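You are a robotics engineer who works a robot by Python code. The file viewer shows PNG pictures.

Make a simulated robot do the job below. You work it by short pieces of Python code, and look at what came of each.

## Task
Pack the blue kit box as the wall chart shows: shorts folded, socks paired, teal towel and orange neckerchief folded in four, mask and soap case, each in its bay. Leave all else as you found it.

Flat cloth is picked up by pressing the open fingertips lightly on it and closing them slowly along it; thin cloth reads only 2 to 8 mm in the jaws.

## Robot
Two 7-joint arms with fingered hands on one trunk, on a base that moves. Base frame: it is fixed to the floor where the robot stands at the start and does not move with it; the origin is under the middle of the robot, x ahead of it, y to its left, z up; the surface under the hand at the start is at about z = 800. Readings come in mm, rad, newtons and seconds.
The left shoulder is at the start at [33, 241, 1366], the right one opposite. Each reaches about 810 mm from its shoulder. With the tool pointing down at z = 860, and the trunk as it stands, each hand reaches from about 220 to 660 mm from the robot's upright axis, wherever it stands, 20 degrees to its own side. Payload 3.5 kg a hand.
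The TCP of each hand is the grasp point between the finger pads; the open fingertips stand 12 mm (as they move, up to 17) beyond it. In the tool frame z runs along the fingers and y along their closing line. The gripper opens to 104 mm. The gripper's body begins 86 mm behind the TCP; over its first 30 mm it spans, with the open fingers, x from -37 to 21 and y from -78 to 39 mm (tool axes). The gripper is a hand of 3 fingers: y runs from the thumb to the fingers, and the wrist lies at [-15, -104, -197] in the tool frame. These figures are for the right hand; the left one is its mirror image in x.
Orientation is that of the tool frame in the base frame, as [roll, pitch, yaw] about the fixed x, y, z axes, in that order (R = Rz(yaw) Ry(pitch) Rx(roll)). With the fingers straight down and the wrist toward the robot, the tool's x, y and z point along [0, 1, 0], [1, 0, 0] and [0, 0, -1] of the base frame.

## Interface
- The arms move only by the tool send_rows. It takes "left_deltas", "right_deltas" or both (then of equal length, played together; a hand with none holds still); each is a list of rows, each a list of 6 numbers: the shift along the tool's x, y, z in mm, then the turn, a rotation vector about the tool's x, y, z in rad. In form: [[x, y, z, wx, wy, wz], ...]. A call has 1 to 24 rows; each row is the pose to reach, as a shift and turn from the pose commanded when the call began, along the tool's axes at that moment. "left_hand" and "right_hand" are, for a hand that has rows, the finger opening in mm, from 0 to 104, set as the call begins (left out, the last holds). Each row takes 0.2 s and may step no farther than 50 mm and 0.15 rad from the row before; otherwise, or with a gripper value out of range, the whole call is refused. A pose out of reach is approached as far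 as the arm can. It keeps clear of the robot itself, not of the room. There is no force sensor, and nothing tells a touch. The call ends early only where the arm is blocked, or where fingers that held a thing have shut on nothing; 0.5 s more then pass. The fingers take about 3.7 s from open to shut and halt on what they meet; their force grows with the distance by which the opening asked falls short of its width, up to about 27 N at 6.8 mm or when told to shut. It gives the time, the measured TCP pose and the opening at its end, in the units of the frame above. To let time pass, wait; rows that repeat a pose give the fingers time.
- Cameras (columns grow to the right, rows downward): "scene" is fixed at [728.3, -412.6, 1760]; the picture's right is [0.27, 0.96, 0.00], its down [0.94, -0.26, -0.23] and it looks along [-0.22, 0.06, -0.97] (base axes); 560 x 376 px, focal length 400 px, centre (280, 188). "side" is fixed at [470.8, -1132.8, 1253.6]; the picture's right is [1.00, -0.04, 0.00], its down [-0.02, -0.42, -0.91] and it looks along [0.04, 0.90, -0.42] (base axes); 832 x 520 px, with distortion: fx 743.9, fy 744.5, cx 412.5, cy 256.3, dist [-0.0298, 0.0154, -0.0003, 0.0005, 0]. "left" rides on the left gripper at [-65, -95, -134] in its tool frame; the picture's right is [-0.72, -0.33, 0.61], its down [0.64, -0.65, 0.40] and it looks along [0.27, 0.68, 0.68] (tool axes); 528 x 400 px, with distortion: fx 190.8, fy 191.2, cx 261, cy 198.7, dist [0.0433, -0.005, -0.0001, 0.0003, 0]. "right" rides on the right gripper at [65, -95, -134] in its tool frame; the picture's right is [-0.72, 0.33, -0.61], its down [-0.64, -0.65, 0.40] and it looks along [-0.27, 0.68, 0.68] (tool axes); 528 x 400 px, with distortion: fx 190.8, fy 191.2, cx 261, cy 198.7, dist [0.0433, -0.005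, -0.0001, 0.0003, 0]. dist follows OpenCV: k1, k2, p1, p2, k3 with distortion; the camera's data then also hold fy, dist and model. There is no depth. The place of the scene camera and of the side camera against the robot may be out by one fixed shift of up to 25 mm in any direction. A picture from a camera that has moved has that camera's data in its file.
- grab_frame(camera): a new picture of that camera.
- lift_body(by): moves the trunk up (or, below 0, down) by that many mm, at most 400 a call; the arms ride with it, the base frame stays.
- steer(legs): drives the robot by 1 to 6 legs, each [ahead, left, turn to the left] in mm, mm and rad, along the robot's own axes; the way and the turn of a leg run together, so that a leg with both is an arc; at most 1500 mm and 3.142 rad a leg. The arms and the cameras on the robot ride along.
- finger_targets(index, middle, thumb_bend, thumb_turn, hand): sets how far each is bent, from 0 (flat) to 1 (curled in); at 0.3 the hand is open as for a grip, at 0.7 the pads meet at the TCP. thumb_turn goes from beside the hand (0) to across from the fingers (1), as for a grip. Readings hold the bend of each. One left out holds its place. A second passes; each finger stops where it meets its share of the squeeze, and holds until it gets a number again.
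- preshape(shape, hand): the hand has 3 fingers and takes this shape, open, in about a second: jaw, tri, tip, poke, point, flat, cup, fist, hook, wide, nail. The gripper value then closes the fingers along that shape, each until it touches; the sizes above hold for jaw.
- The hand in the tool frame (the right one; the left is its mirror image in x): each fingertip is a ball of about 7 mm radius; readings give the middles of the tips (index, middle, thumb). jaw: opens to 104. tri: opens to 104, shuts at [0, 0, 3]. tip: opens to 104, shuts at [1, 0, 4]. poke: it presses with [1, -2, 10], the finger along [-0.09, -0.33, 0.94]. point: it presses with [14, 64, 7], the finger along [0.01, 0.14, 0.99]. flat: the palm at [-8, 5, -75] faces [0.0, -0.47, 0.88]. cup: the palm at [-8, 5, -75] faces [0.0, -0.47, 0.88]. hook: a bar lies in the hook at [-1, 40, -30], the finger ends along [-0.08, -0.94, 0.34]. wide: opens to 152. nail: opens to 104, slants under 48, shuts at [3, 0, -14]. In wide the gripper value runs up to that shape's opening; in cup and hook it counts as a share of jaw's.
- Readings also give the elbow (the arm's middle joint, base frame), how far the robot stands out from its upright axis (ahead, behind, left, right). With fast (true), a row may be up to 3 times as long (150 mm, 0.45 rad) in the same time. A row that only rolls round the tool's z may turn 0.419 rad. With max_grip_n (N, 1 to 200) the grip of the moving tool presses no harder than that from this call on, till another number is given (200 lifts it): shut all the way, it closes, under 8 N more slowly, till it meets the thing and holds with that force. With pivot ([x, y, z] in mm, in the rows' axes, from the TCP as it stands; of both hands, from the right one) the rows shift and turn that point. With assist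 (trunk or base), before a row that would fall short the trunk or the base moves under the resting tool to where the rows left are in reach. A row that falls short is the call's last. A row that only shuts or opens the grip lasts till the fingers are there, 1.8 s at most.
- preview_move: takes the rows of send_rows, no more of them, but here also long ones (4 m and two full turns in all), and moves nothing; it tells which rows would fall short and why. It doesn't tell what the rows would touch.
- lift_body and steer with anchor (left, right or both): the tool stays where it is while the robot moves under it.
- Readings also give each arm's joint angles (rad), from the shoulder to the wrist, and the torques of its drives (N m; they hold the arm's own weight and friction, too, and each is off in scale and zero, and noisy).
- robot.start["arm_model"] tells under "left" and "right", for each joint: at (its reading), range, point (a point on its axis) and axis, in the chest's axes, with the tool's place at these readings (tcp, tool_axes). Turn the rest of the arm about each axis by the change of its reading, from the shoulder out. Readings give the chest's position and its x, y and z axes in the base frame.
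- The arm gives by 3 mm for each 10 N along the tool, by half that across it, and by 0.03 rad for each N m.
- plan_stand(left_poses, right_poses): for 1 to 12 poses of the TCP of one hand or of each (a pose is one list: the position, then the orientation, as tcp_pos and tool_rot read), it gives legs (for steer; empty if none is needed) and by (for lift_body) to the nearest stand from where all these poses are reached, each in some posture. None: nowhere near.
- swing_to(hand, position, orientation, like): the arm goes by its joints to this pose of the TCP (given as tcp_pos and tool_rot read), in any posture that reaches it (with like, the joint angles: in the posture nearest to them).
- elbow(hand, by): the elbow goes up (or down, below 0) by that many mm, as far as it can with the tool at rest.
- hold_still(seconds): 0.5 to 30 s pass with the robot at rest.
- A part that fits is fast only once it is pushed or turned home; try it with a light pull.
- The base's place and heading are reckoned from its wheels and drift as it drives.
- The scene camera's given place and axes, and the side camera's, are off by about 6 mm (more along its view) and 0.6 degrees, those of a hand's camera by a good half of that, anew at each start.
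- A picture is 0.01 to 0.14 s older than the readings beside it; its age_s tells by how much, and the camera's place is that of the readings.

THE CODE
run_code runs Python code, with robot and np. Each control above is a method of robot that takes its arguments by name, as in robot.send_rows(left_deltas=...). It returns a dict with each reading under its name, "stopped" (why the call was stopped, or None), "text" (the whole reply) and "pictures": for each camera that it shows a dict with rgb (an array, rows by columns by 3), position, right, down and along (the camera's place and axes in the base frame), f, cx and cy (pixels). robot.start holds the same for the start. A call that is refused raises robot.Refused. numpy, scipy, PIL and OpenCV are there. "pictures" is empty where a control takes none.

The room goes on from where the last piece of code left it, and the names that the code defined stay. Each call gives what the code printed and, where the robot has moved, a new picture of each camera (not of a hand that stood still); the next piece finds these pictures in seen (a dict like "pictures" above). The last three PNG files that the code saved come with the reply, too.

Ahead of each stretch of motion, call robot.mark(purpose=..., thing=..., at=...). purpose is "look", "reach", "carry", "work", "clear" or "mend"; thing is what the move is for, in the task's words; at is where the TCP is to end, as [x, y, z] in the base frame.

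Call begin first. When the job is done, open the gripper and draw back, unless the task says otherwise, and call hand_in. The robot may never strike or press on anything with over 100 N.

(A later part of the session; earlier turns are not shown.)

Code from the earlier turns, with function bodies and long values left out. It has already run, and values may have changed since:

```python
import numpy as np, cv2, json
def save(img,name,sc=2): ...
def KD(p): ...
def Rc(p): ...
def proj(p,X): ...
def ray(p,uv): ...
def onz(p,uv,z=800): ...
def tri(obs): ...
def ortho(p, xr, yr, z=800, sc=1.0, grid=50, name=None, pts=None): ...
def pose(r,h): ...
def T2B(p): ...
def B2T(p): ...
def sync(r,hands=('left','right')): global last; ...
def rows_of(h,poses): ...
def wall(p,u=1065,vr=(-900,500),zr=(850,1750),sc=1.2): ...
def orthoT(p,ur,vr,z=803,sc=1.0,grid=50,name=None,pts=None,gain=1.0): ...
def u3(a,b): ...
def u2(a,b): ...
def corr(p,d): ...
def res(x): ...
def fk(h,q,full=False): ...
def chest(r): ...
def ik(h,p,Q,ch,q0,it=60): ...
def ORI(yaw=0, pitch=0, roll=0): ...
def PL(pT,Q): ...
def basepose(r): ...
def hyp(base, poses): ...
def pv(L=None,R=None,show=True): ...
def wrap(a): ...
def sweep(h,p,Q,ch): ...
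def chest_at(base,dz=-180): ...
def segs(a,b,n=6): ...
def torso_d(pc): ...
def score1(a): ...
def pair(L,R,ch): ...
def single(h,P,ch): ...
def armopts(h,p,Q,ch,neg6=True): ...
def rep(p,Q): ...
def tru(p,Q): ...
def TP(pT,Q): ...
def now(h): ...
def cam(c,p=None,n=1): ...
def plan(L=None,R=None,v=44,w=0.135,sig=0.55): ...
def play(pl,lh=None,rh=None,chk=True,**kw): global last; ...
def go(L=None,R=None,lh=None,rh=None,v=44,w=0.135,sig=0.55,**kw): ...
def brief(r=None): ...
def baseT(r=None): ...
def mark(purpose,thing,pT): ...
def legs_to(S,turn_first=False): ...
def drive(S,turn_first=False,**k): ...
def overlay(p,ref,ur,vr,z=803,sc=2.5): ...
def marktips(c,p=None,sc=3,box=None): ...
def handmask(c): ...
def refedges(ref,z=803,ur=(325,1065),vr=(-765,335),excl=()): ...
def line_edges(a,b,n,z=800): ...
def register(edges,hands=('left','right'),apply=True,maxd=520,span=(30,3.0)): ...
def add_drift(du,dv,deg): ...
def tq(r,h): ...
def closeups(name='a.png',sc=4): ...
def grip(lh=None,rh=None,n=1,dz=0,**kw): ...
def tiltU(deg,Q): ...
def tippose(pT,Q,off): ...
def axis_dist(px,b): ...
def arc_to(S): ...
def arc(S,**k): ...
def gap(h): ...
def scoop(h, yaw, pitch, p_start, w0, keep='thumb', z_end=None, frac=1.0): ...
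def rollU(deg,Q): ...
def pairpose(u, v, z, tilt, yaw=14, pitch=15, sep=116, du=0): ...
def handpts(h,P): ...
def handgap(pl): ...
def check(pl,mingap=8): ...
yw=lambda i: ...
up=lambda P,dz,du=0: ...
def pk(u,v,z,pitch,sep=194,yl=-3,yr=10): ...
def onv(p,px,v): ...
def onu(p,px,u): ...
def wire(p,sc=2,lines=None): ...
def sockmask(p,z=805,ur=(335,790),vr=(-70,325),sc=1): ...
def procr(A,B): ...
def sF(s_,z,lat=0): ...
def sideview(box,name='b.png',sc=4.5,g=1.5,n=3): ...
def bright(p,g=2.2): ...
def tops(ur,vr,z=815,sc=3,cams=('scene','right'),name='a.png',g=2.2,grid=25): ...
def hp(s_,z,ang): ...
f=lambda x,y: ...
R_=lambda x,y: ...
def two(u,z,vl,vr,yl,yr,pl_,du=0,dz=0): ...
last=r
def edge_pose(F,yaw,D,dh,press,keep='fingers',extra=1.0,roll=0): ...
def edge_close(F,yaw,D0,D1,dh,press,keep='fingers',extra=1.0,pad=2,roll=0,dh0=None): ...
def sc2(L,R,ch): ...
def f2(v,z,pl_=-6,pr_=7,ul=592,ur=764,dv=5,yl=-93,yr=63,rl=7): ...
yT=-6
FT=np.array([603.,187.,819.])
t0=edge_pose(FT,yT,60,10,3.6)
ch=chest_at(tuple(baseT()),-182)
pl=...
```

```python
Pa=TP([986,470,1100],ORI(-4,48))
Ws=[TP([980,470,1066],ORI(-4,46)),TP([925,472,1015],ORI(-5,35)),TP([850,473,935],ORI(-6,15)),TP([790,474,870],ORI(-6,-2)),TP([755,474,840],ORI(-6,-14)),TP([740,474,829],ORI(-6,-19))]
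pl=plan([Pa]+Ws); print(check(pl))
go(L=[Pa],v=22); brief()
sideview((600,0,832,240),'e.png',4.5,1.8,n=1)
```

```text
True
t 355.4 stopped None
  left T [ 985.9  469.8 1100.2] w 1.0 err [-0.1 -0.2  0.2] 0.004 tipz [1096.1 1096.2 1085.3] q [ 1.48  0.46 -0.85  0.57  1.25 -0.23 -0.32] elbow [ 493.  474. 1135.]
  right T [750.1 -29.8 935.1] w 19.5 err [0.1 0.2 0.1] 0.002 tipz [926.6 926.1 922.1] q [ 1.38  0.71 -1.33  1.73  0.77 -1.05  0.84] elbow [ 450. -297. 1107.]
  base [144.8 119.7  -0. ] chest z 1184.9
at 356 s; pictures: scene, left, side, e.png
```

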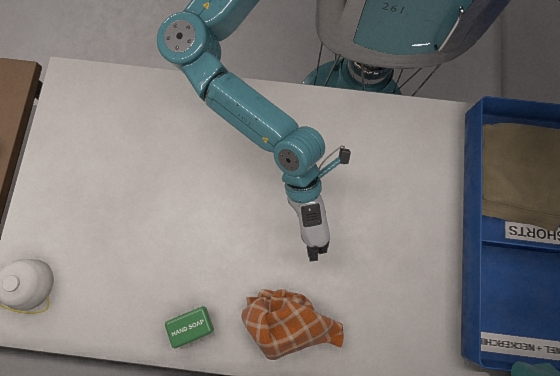

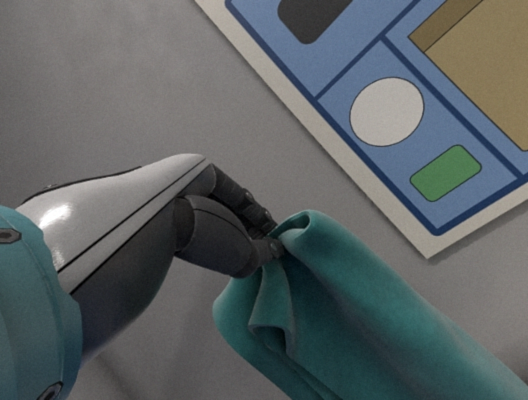

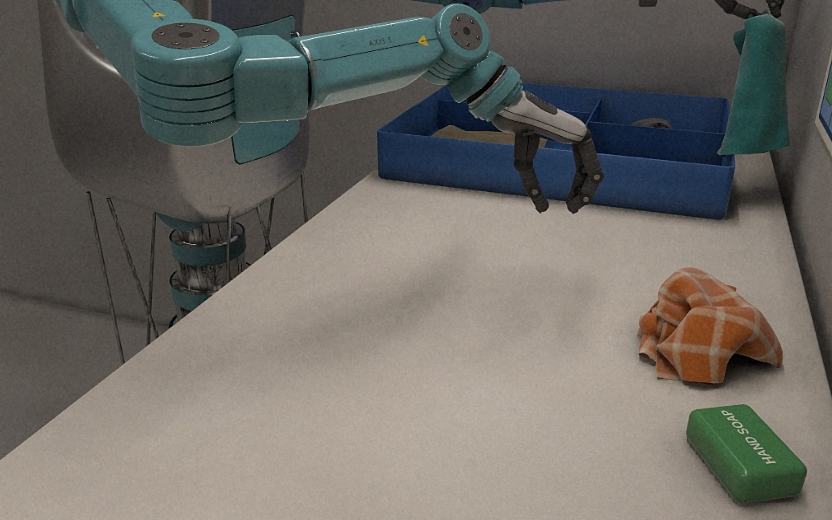

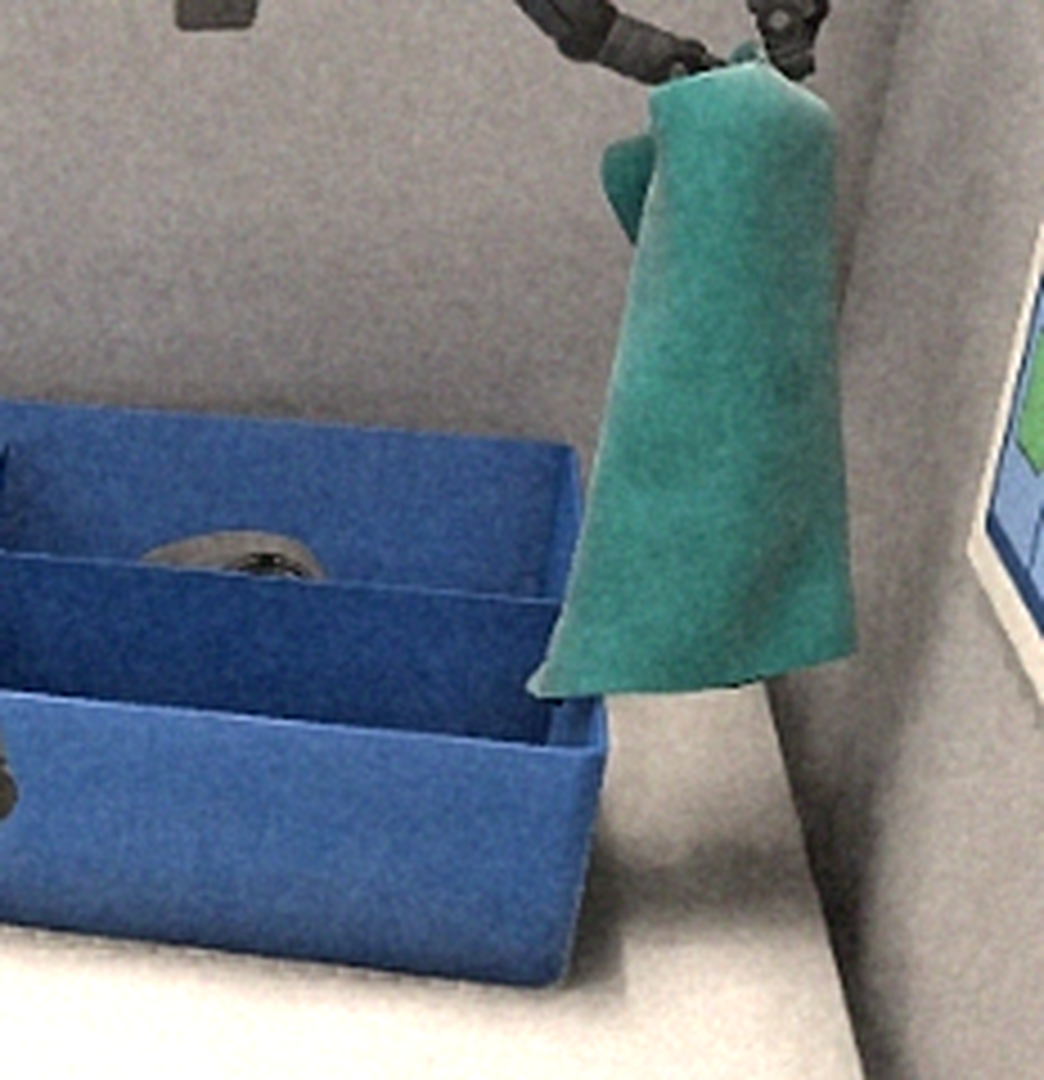

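```python
go(L=[TP([988,470,1126],ORI(-4,50))],v=16); brief()
sideview((600,0,832,240),'e.png',4.5,1.8,n=1)
ps=cam('side'); 
for v_ in(420,470,520): print(v_,[B2T(onv(ps,(x,y),v_)).round() for x,y in[(717,153),(790,145)]])
```

```text
t 358.3 stopped None
  left T [ 987.8  469.9 1125.9] w 1.0 err [-0.2 -0.1 -0.1] 0.002 tipz [1122.2 1122.2 1110.8] q [ 1.51  0.46 -0.84  0.58  1.25 -0.23 -0.32] elbow [ 494.  475. 1143.]
  right T [750.1 -29.8 934.9] w 19.5 err [ 0.1  0.2 -0.1] 0.002 tipz [926.4 925.9 921.9] q [ 1.38  0.71 -1.33  1.73  0.77 -1.05  0.84] elbow [ 450. -297. 1107.]
  base [144.8 119.7  -0. ] chest z 1184.9
420 [array([706., 742., 882.]), array([804., 782., 906.])]
470 [array([690., 789., 868.]), array([791., 831., 893.])]
520 [array([673., 836., 854.]), array([779., 879., 880.])]
at 360 s; pictures: scene, left, side, e.png
```

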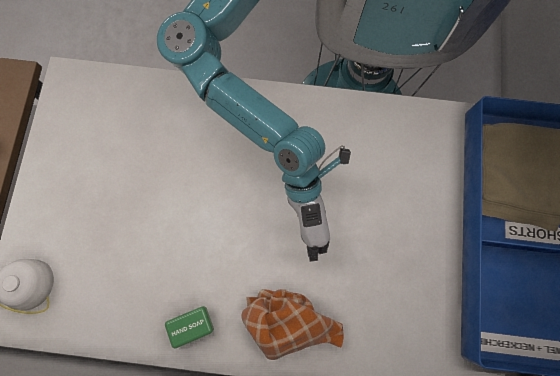

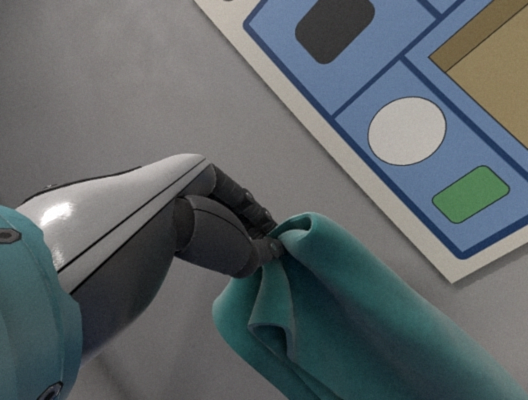

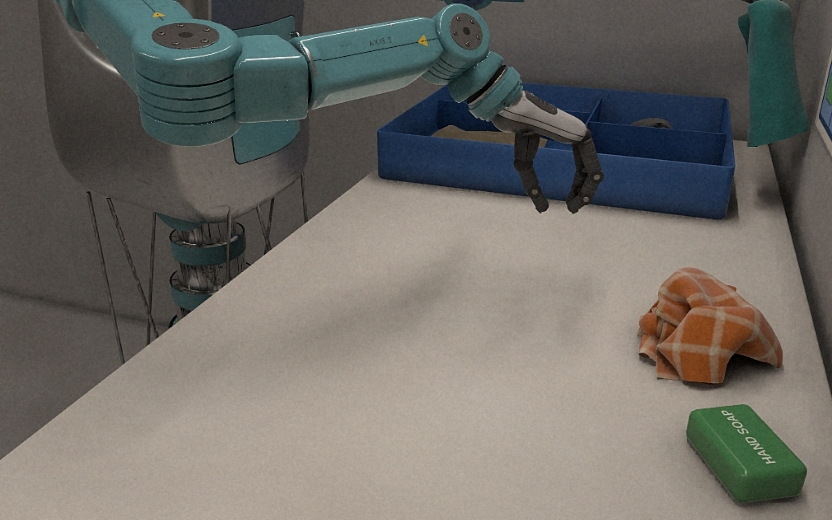

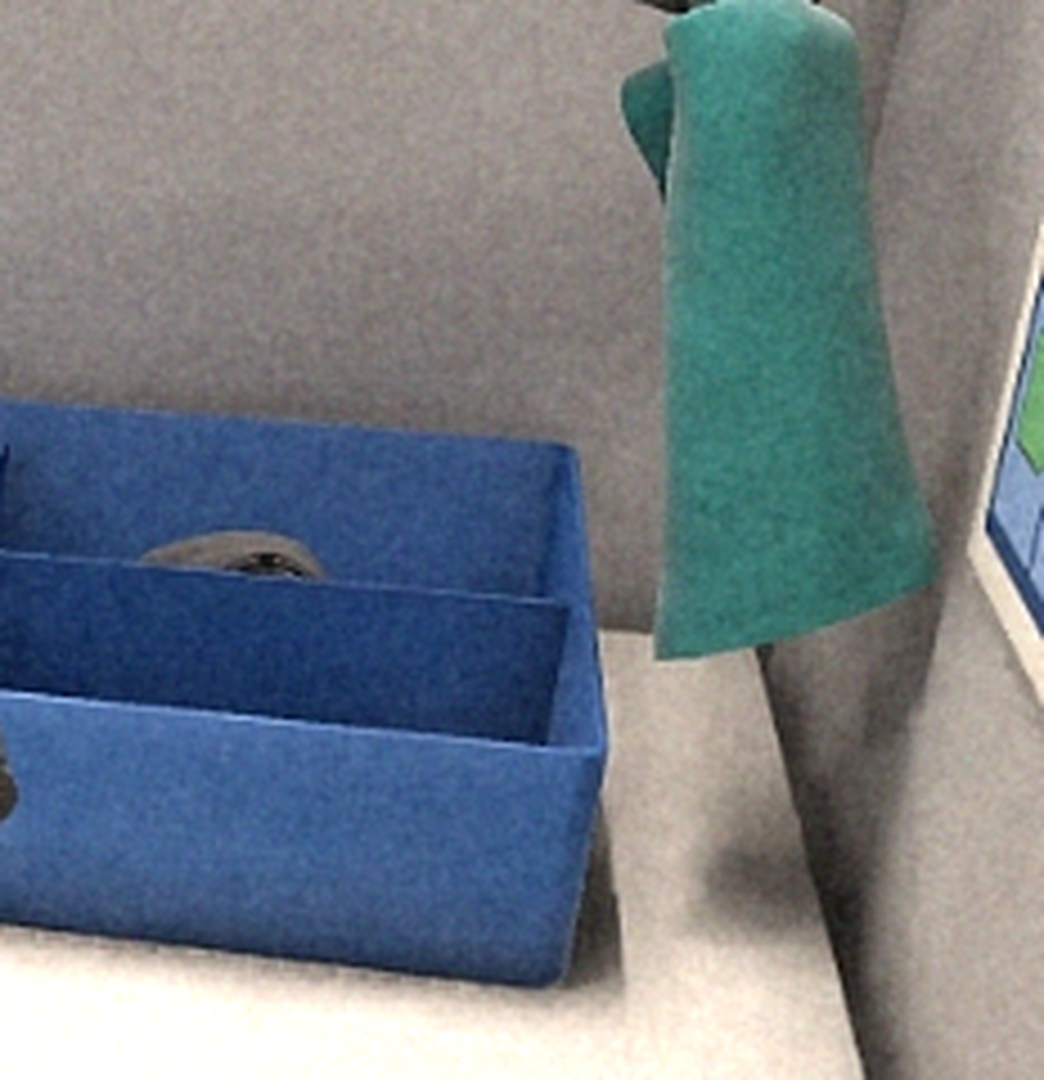

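```python
Ws=[TP([980,470,1070],ORI(-4,46)),TP([925,472,1015],ORI(-5,35)),TP([850,473,935],ORI(-6,15)),TP([790,474,872],ORI(-6,-2))]
go(L=Ws,v=[24,28,30,26]); brief(); print(gap('left'))
sideview((580,40,800,240),'e.png',5,1.8,n=1)
save(wire(cam('left')),'b.png')
tops((660,1000),(320,640),z=830,sc=2.2,cams=('scene','left'),name='d.png',g=1.8,grid=50)
```

```text
t 363.0 stopped None
  left T [789.5 474.1 872.6] w 0.0 err [-0.5  0.1  0.6] 0.002 tipz [861.4 860.7 862.1] q [ 1.17  0.79 -0.97  1.22  1.02 -1.    0.24] elbow [ 420.  558. 1076.]
  right T [750.1 -29.8 935. ] w 19.5 err [0.1 0.2 0. ] 0.002 tipz [926.5 926.  922. ] q [ 1.38  0.71 -1.33  1.73  0.77 -1.05  0.84] elbow [ 450. -297. 1107.]
  base [144.8 119.7  -0. ] chest z 1184.8
[ 5.3  6.2 18.5 17.9]
at 363 s; pictures: scene, left, side, e.png, d.png
```

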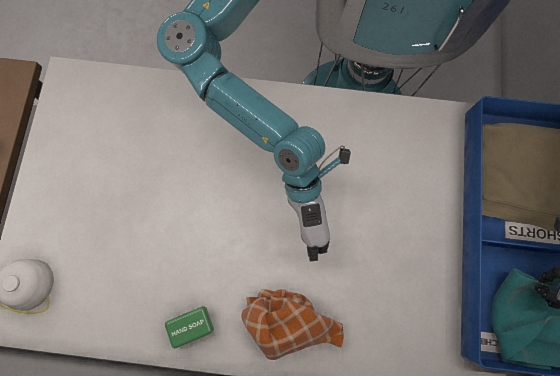

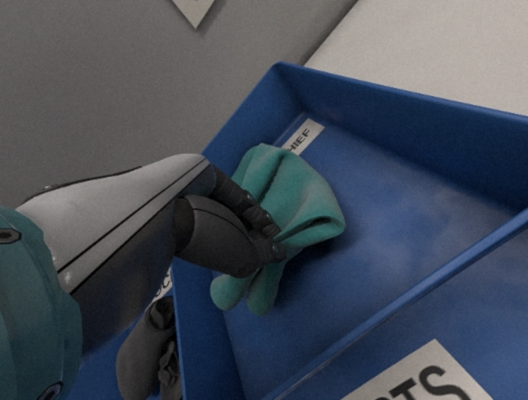

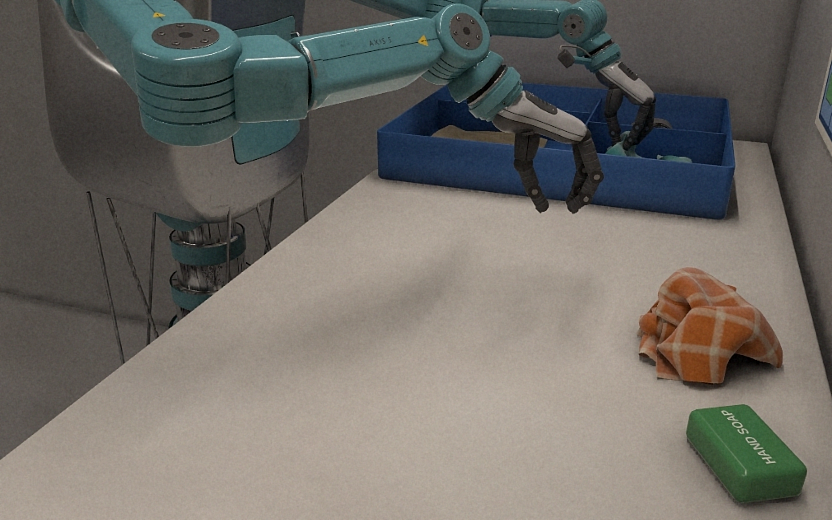

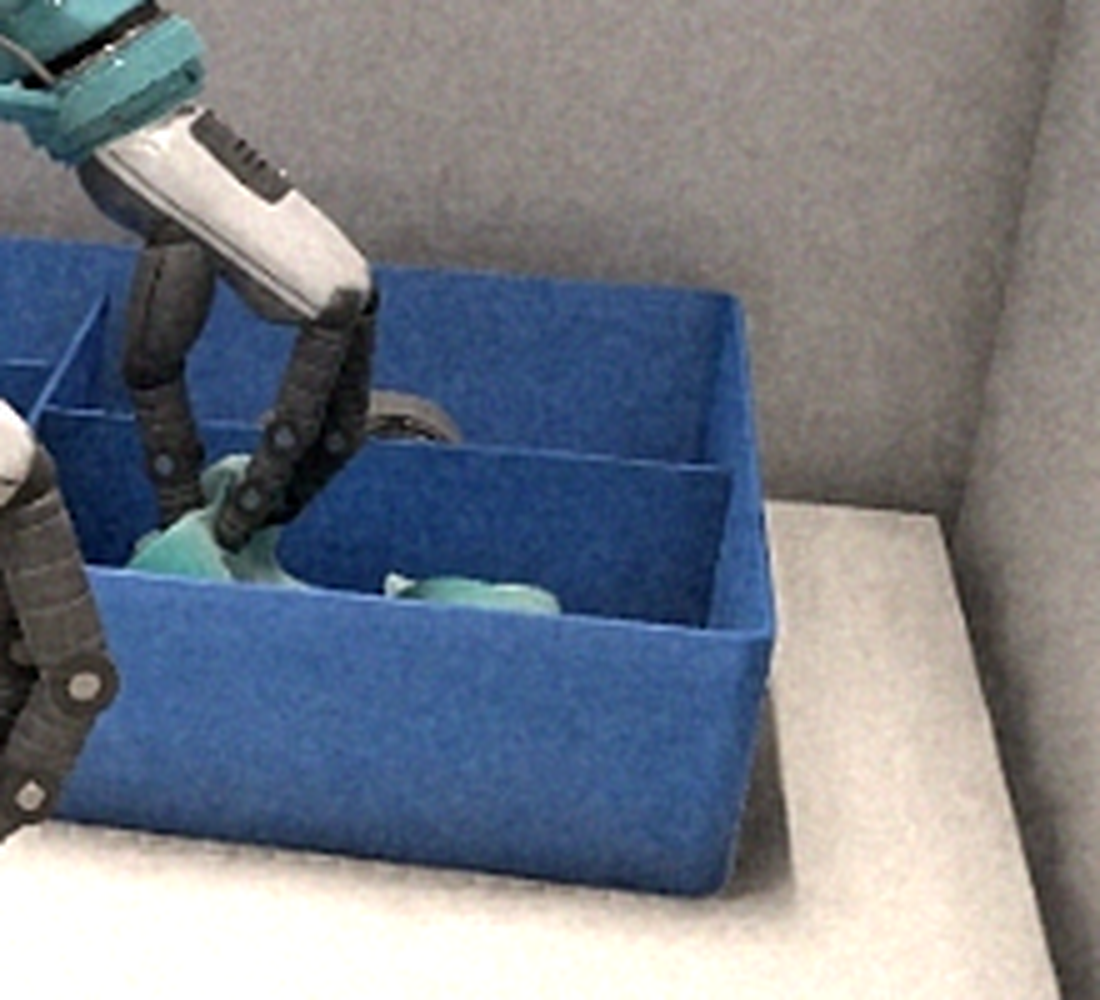

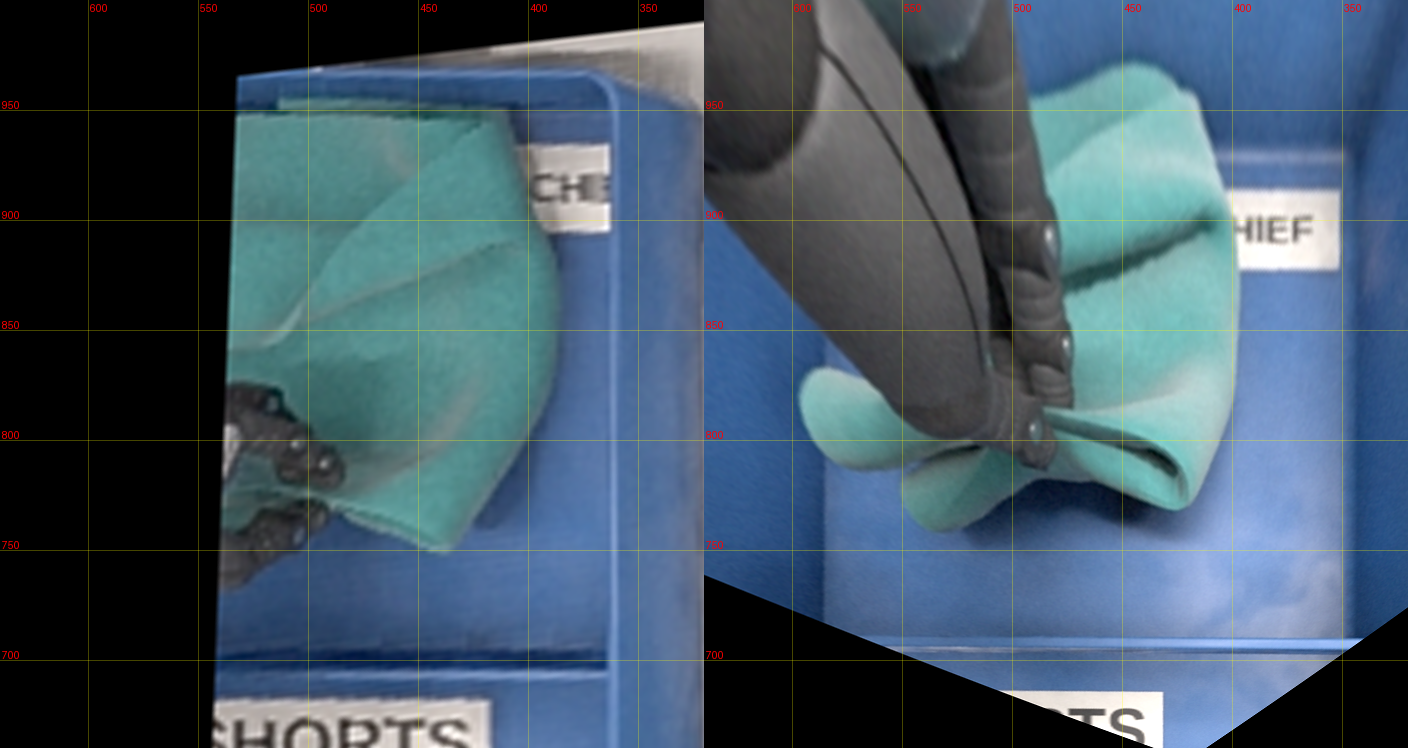

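```python
# thumb outline from the side picture: back of the thumb relative to the TCP
ps=cam('side'); p0,Q0=now('left')
for x,y in[(160,500),(148,460),(135,410),(124,370),(128,320),(135,265)]:
    X=B2T(onv(ps,(580+x/5-.5,40+y/5-.5),478)) if False else None
```

```text
at 363 s; pictures: none, as the robot has not moved
```

```python
pts=[]
for x,y in[(160,505),(148,460),(135,410),(124,370),(128,320),(135,265),(90,195)]:
    X=onv(ps,(580+x/5-.5,40+y/5-.5),478); t=Q0.inv().apply(T2B(X-p0)); pts.append(t); print(X.round(),t.round())
pts=np.array(pts)
for u,z,pit in[(742,829,-19),(745,829,-19),(738,829,-22),(735,829,-25)]:
    W_=np.array([u,474,z])+B2T(ORI(-6,pit).apply(pts)); print(u,pit,[(round(a),round(c)) for a,b,c in W_])
```

```text
[759. 478. 871.] [  1. -31.   2.]
[753. 478. 887.] [  0. -37. -13.]
[747. 478. 904.] [ -1. -44. -31.]
[742. 478. 918.] [ -1. -50. -44.]
[741. 478. 936.] [ -1. -51. -62.]
[742. 478. 955.] [ -1. -51. -81.]
[724. 478. 978.] [  -3.  -70. -104.]
742 -19 [(712, 837), (711, 854), (710, 872), (709, 887), (714, 904), (720, 923), (710, 950)]
745 -19 [(715, 837), (714, 854), (713, 872), (712, 887), (717, 904), (723, 923), (713, 950)]
738 -22 [(709, 838), (708, 855), (708, 874), (708, 889), (714, 906), (721, 924), (712, 951)]
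735 -25 [(706, 840), (707, 857), (708, 875), (708, 890), (715, 907), (723, 924), (715, 953)]
at 363 s; pictures: none, as the robot has not moved
```

```python
go(L=[TP([760,474,845],ORI(-6,-12)),TP([746,474,830],ORI(-6,-18))],v=[20,12]); brief(); print(gap('left'),last['left_fingertips'])
tops((660,1000),(320,640),z=820,sc=2.2,cams=('scene','left'),name='d.png',g=1.8,grid=50)
```

```text
t 364.6 stopped None
  left T [747.1 473.6 832.2] w 0.0 err [ 1.1 -0.4  2.2] 0.005 tipz [820.6 821.1 825.4] q [ 1.19  0.71 -1.02  1.08  1.09 -1.21  0.17] elbow [ 435.  539. 1072.]
  right T [749.9 -30.  935. ] w 19.5 err [-0.1  0.   0. ] 0.002 tipz [926.5 926.  922. ] q [ 1.38  0.71 -1.33  1.73  0.77 -1.05  0.84] elbow [ 450. -297. 1107.]
  base [144.8 119.7  -0. ] chest z 1184.9
[ 4.8  6.8 18.2 19. ] [[-5.5, 4.1, 3.5], [7.6, 4.9, 2.7], [-0.8, -14.1, 4.3]]
at 365 s; pictures: scene, left, side, d.png
```

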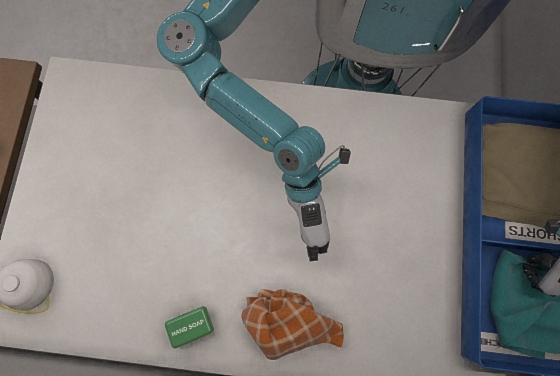

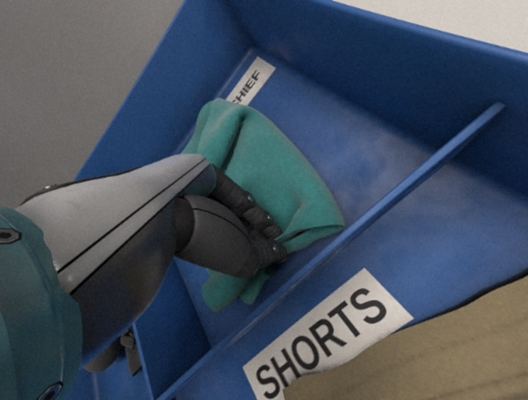

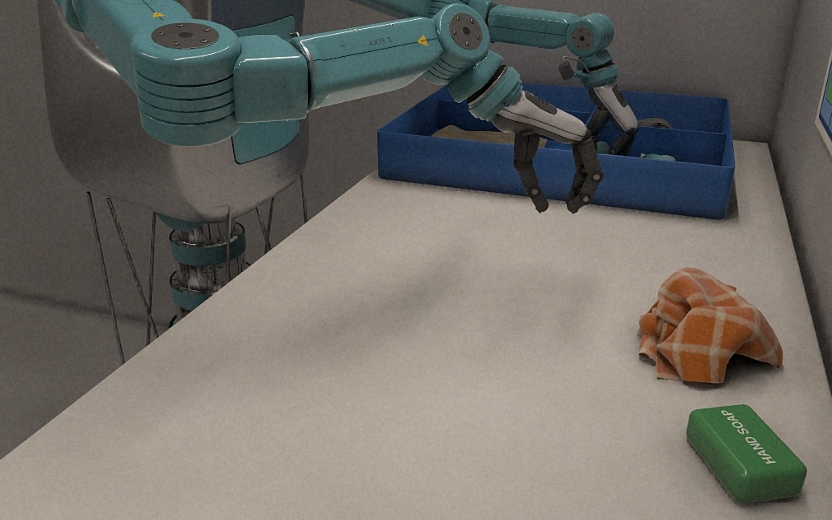

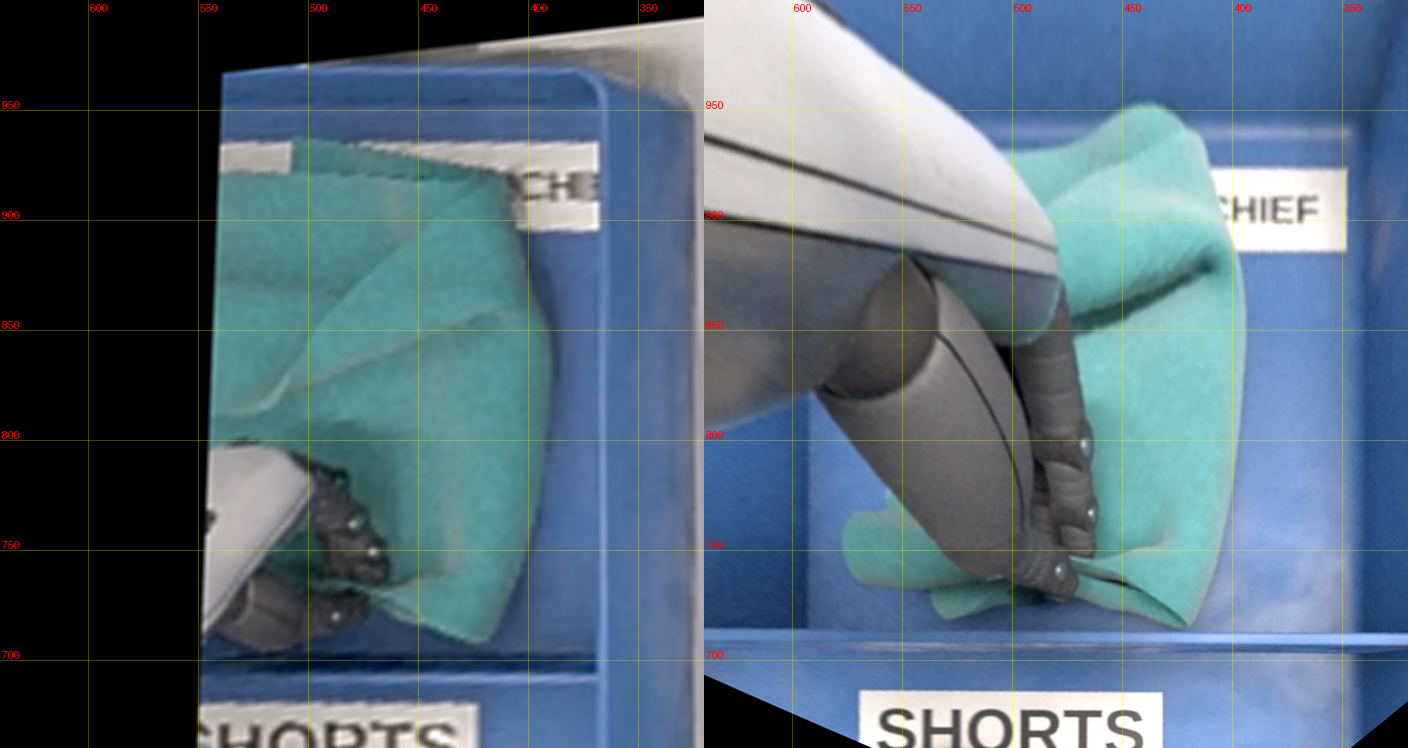

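```python
grip(lh=20,n=3,dz=3)
mark('clear','teal towel',[770,520,950])
go(L=[TP([752,474,870],ORI(-6,-14)),TP([770,520,950],ORI(0,-5))],v=[20,36]); brief()
tops((660,1000),(320,640),z=820,sc=2.2,cams=('scene','left'),name='d.png',g=1.8,grid=50)
save(np.clip(cam('left',n=3)['rgb'][80:400,150:480]*1.9,0,255).astype(np.uint8),'b.png',3.2)
```

```text
t 367.3 stopped None
  left T [770.1 520.2 950.8] w 21.8 err [0.1 0.2 0.8] 0.003 tipz [937.7 938.  942.2] q [ 1.27  0.89 -0.9   1.28  1.06 -1.24  0.27] elbow [ 412.  580. 1108.]
  right T [750.  -30.1 935. ] w 19.5 err [-0.  -0.1  0. ] 0.002 tipz [926.5 926.  922. ] q [ 1.38  0.71 -1.33  1.74  0.77 -1.05  0.84] elbow [ 450. -297. 1107.]
  base [144.8 119.7  -0. ] chest z 1184.8
at 367 s; pictures: scene, left, side, d.png, b.png
```

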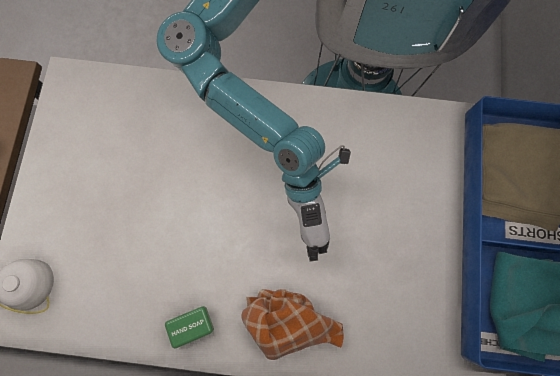

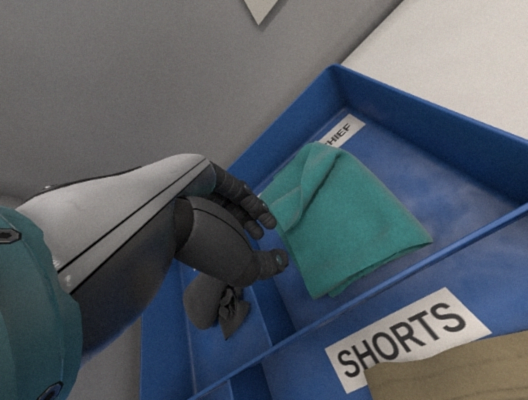

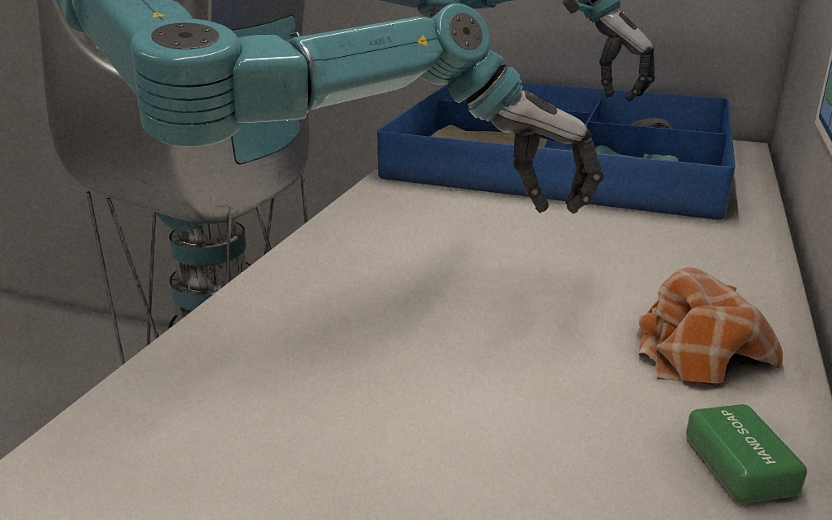

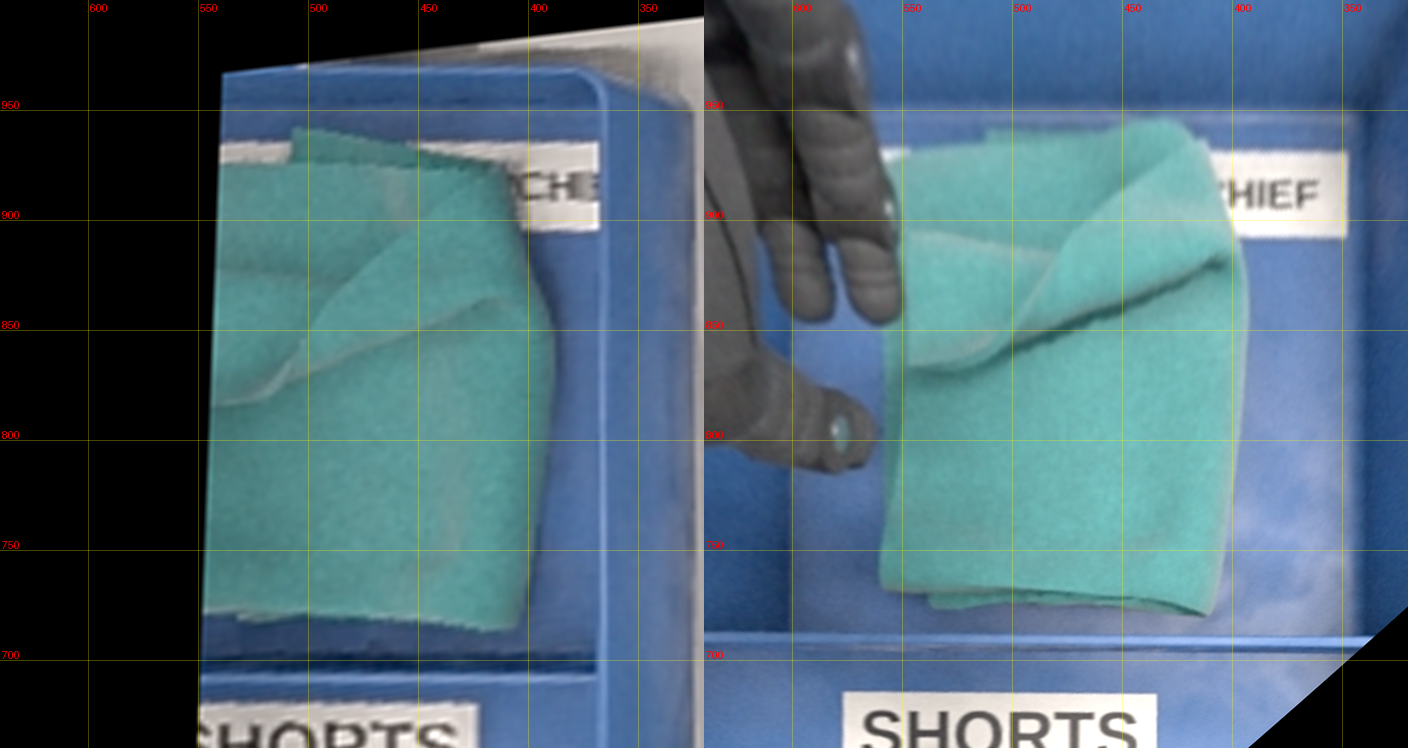

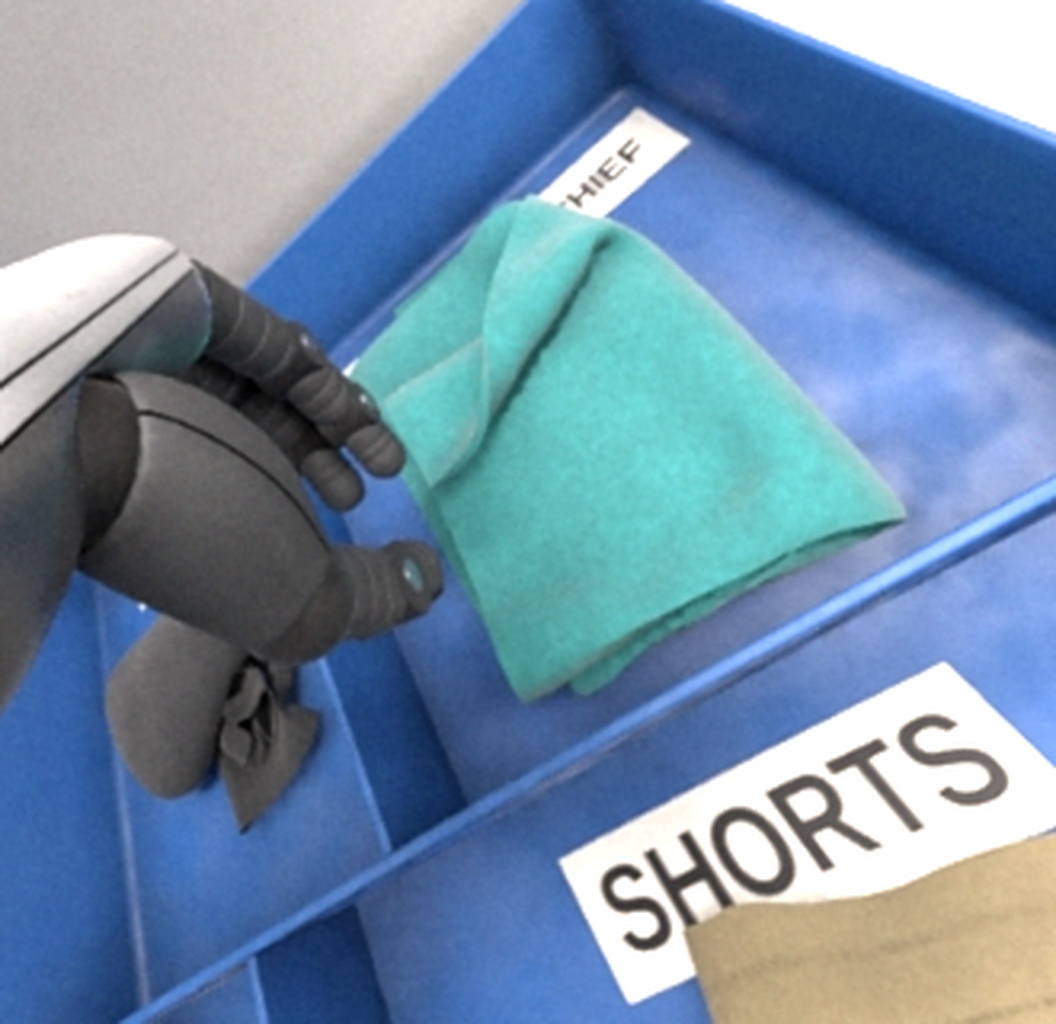

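```python
pc=cam('scene',n=8); pl_=cam('left',n=6); ps=cam('side',n=6)
def stretch(a,lo=15,hi=130): return np.clip((a.astype(float)-lo)/(hi-lo)*255,0,255).astype(np.uint8)
save(stretch(pc['rgb'][240:376,470:560],10,120),'a.png',8)
save(stretch(pl_['rgb'][130:310,245:445],15,140),'b.png',6)
save(stretch(ps['rgb'][135:175,595:735],10,130),'c.png',9)
```

```text
at 367 s; pictures: a.png, b.png, c.png
```

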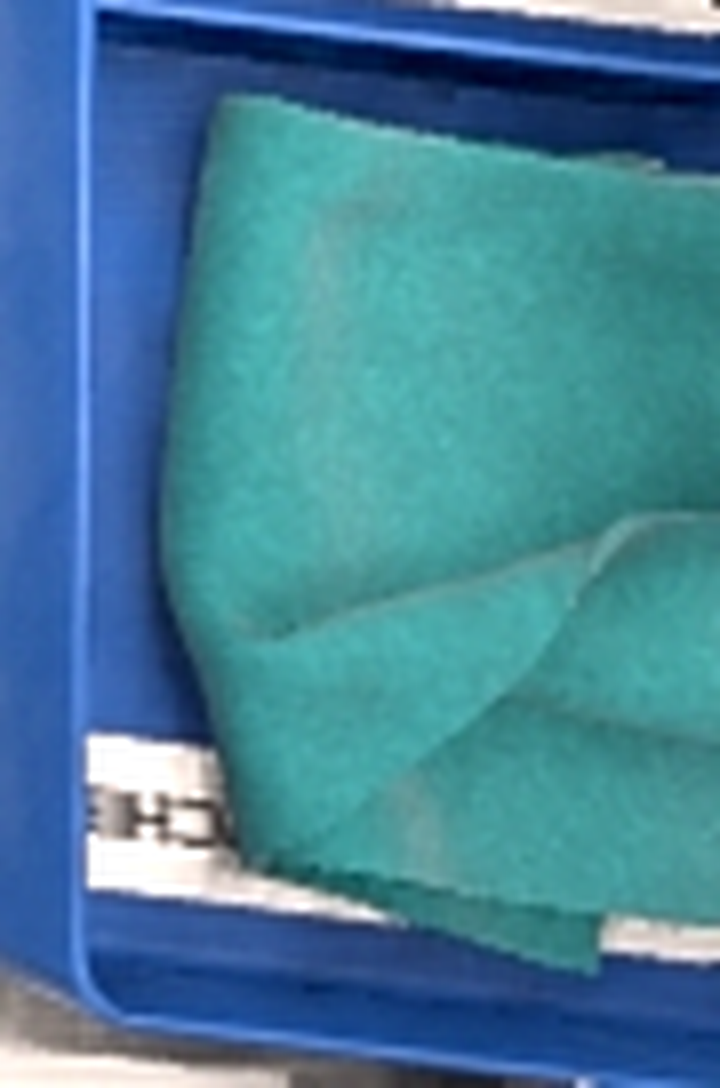

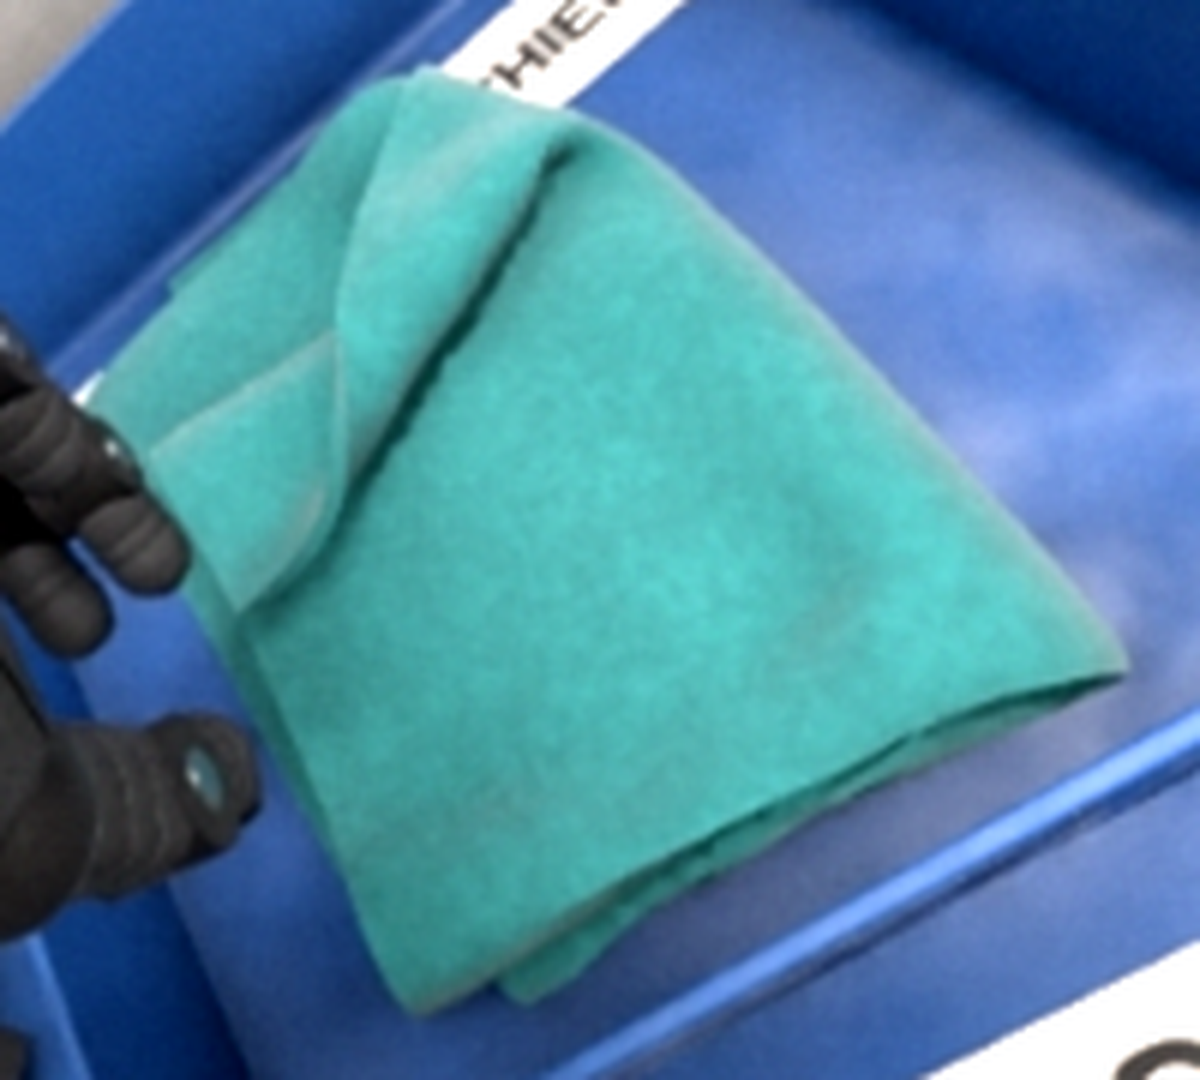

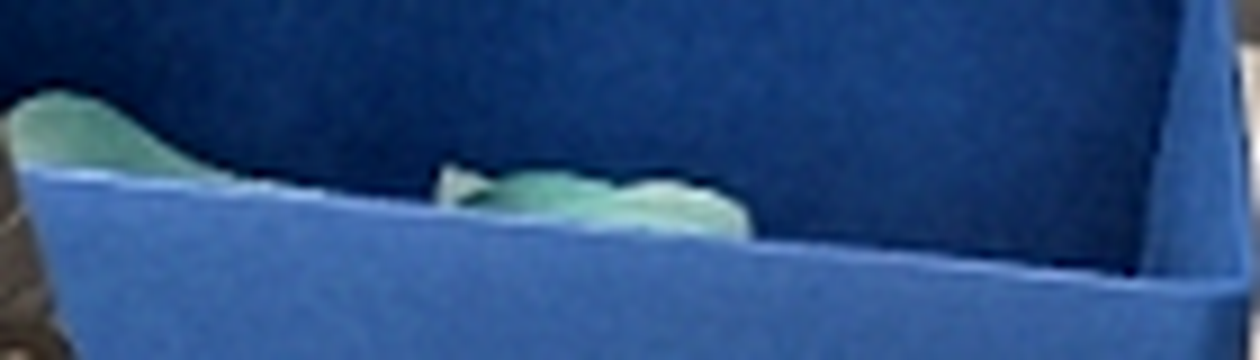

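```python
print([k for k in last if 'stand' in k or 'out' in k],[last[k] for k in last if 'stand' in k])
for px,v_ in[((235,220),10),((265,205),20),((300,175),200),((308,140),220),((150,215),0)]: print(px,onv(ps,px,v_).round())
save(stretch(ps['rgb'][0:340,20:420],10,170),'a.png',3)
S=tuple(baseT())
for dz in(-182,-220,-245):
    ch=chest_at(S,dz); print(dz,[single('left',P,ch)[0] for P in(TP([930,535,826],ORI(10,30)),TP([850,570,815],ORI(0,0)),TP([850,530,815],ORI(-6,0)),TP([840,570,815],ORI(0,0)))])
```

```text
["left joints allow a turn about the tool's z of", 'stands out'] [[680.0, 240.0, 530.0, 490.0]]
(235, 220) [273.  10. 831.]
(265, 205) [320.  20. 857.]
(300, 175) [281. 200. 841.]
(308, 140) [290. 220. 897.]
(150, 215) [127.   0. 824.]
-182 [-999, -999, -999, -999]
-220 [24, 1, 28, 28]
-245 [55, 31, 59, 58]
at 367 s; pictures: a.png
```

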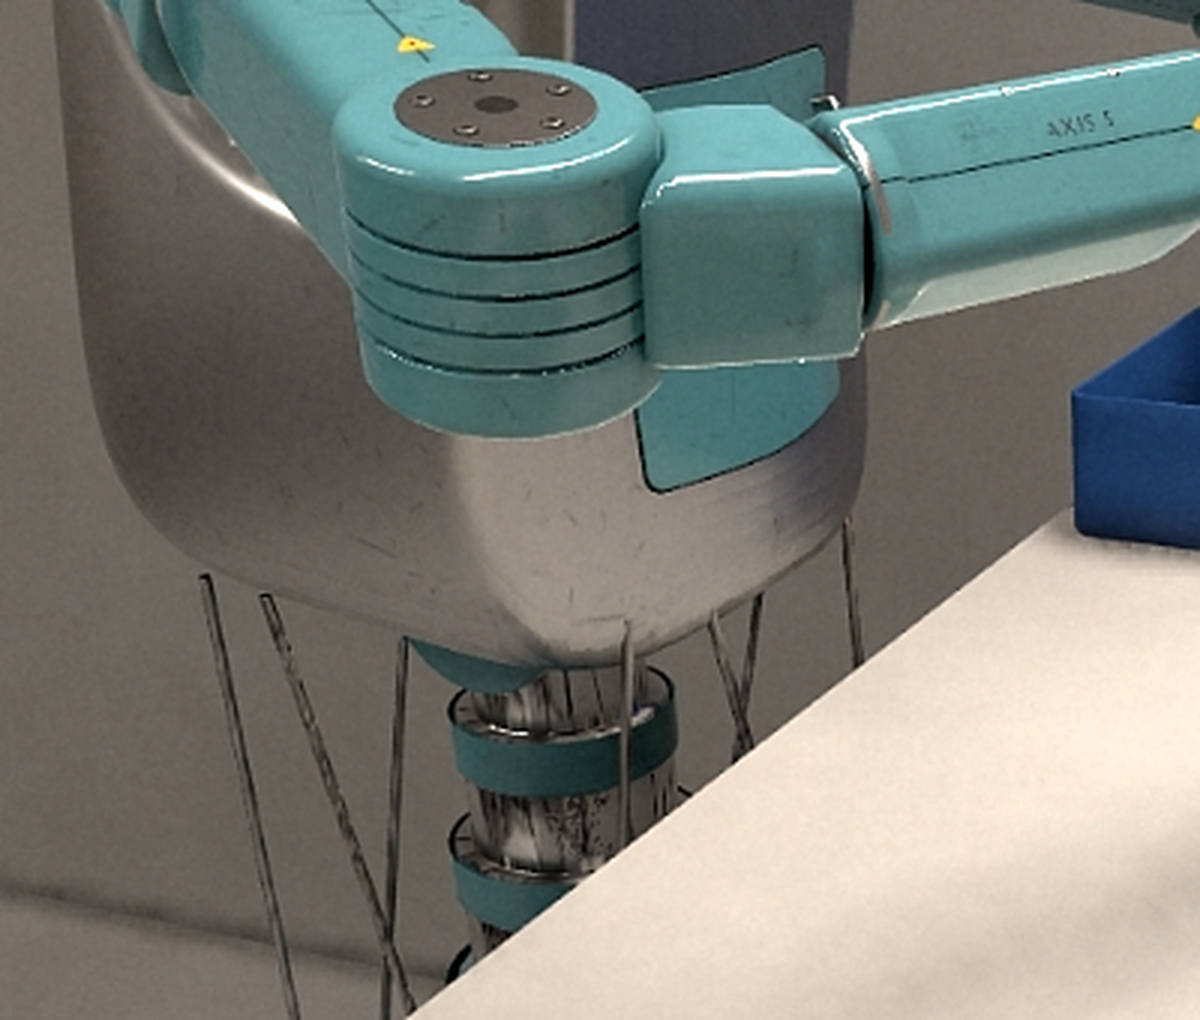

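```python
save(stretch(pc['rgb'][0:110,290:500],10,170),'a.png',6)
for z in(830,860,900,950): print(z,B2T(onz(pc,[(345,62),(370,66),(400,68),(430,68)],z)).round().tolist())
print(last['chest position'],[k for k in last if 'chest' in k])
```

```text
830 [[280.0, 14.0, 830.0], [284.0, 79.0, 830.0], [280.0, 155.0, 830.0], [271.0, 231.0, 830.0]]
860 [[298.0, 11.0, 860.0], [302.0, 73.0, 860.0], [298.0, 147.0, 860.0], [289.0, 220.0, 860.0]]
900 [[323.0, 6.0, 900.0], [326.0, 66.0, 900.0], [322.0, 136.0, 900.0], [314.0, 206.0, 900.0]]
950 [[353.0, 0.0, 950.0], [356.0, 56.0, 950.0], [353.0, 123.0, 950.0], [344.0, 189.0, 950.0]]
[224.0, 38.4, 1184.8] ['chest position', 'chest axes']
at 367 s; pictures: a.png
```

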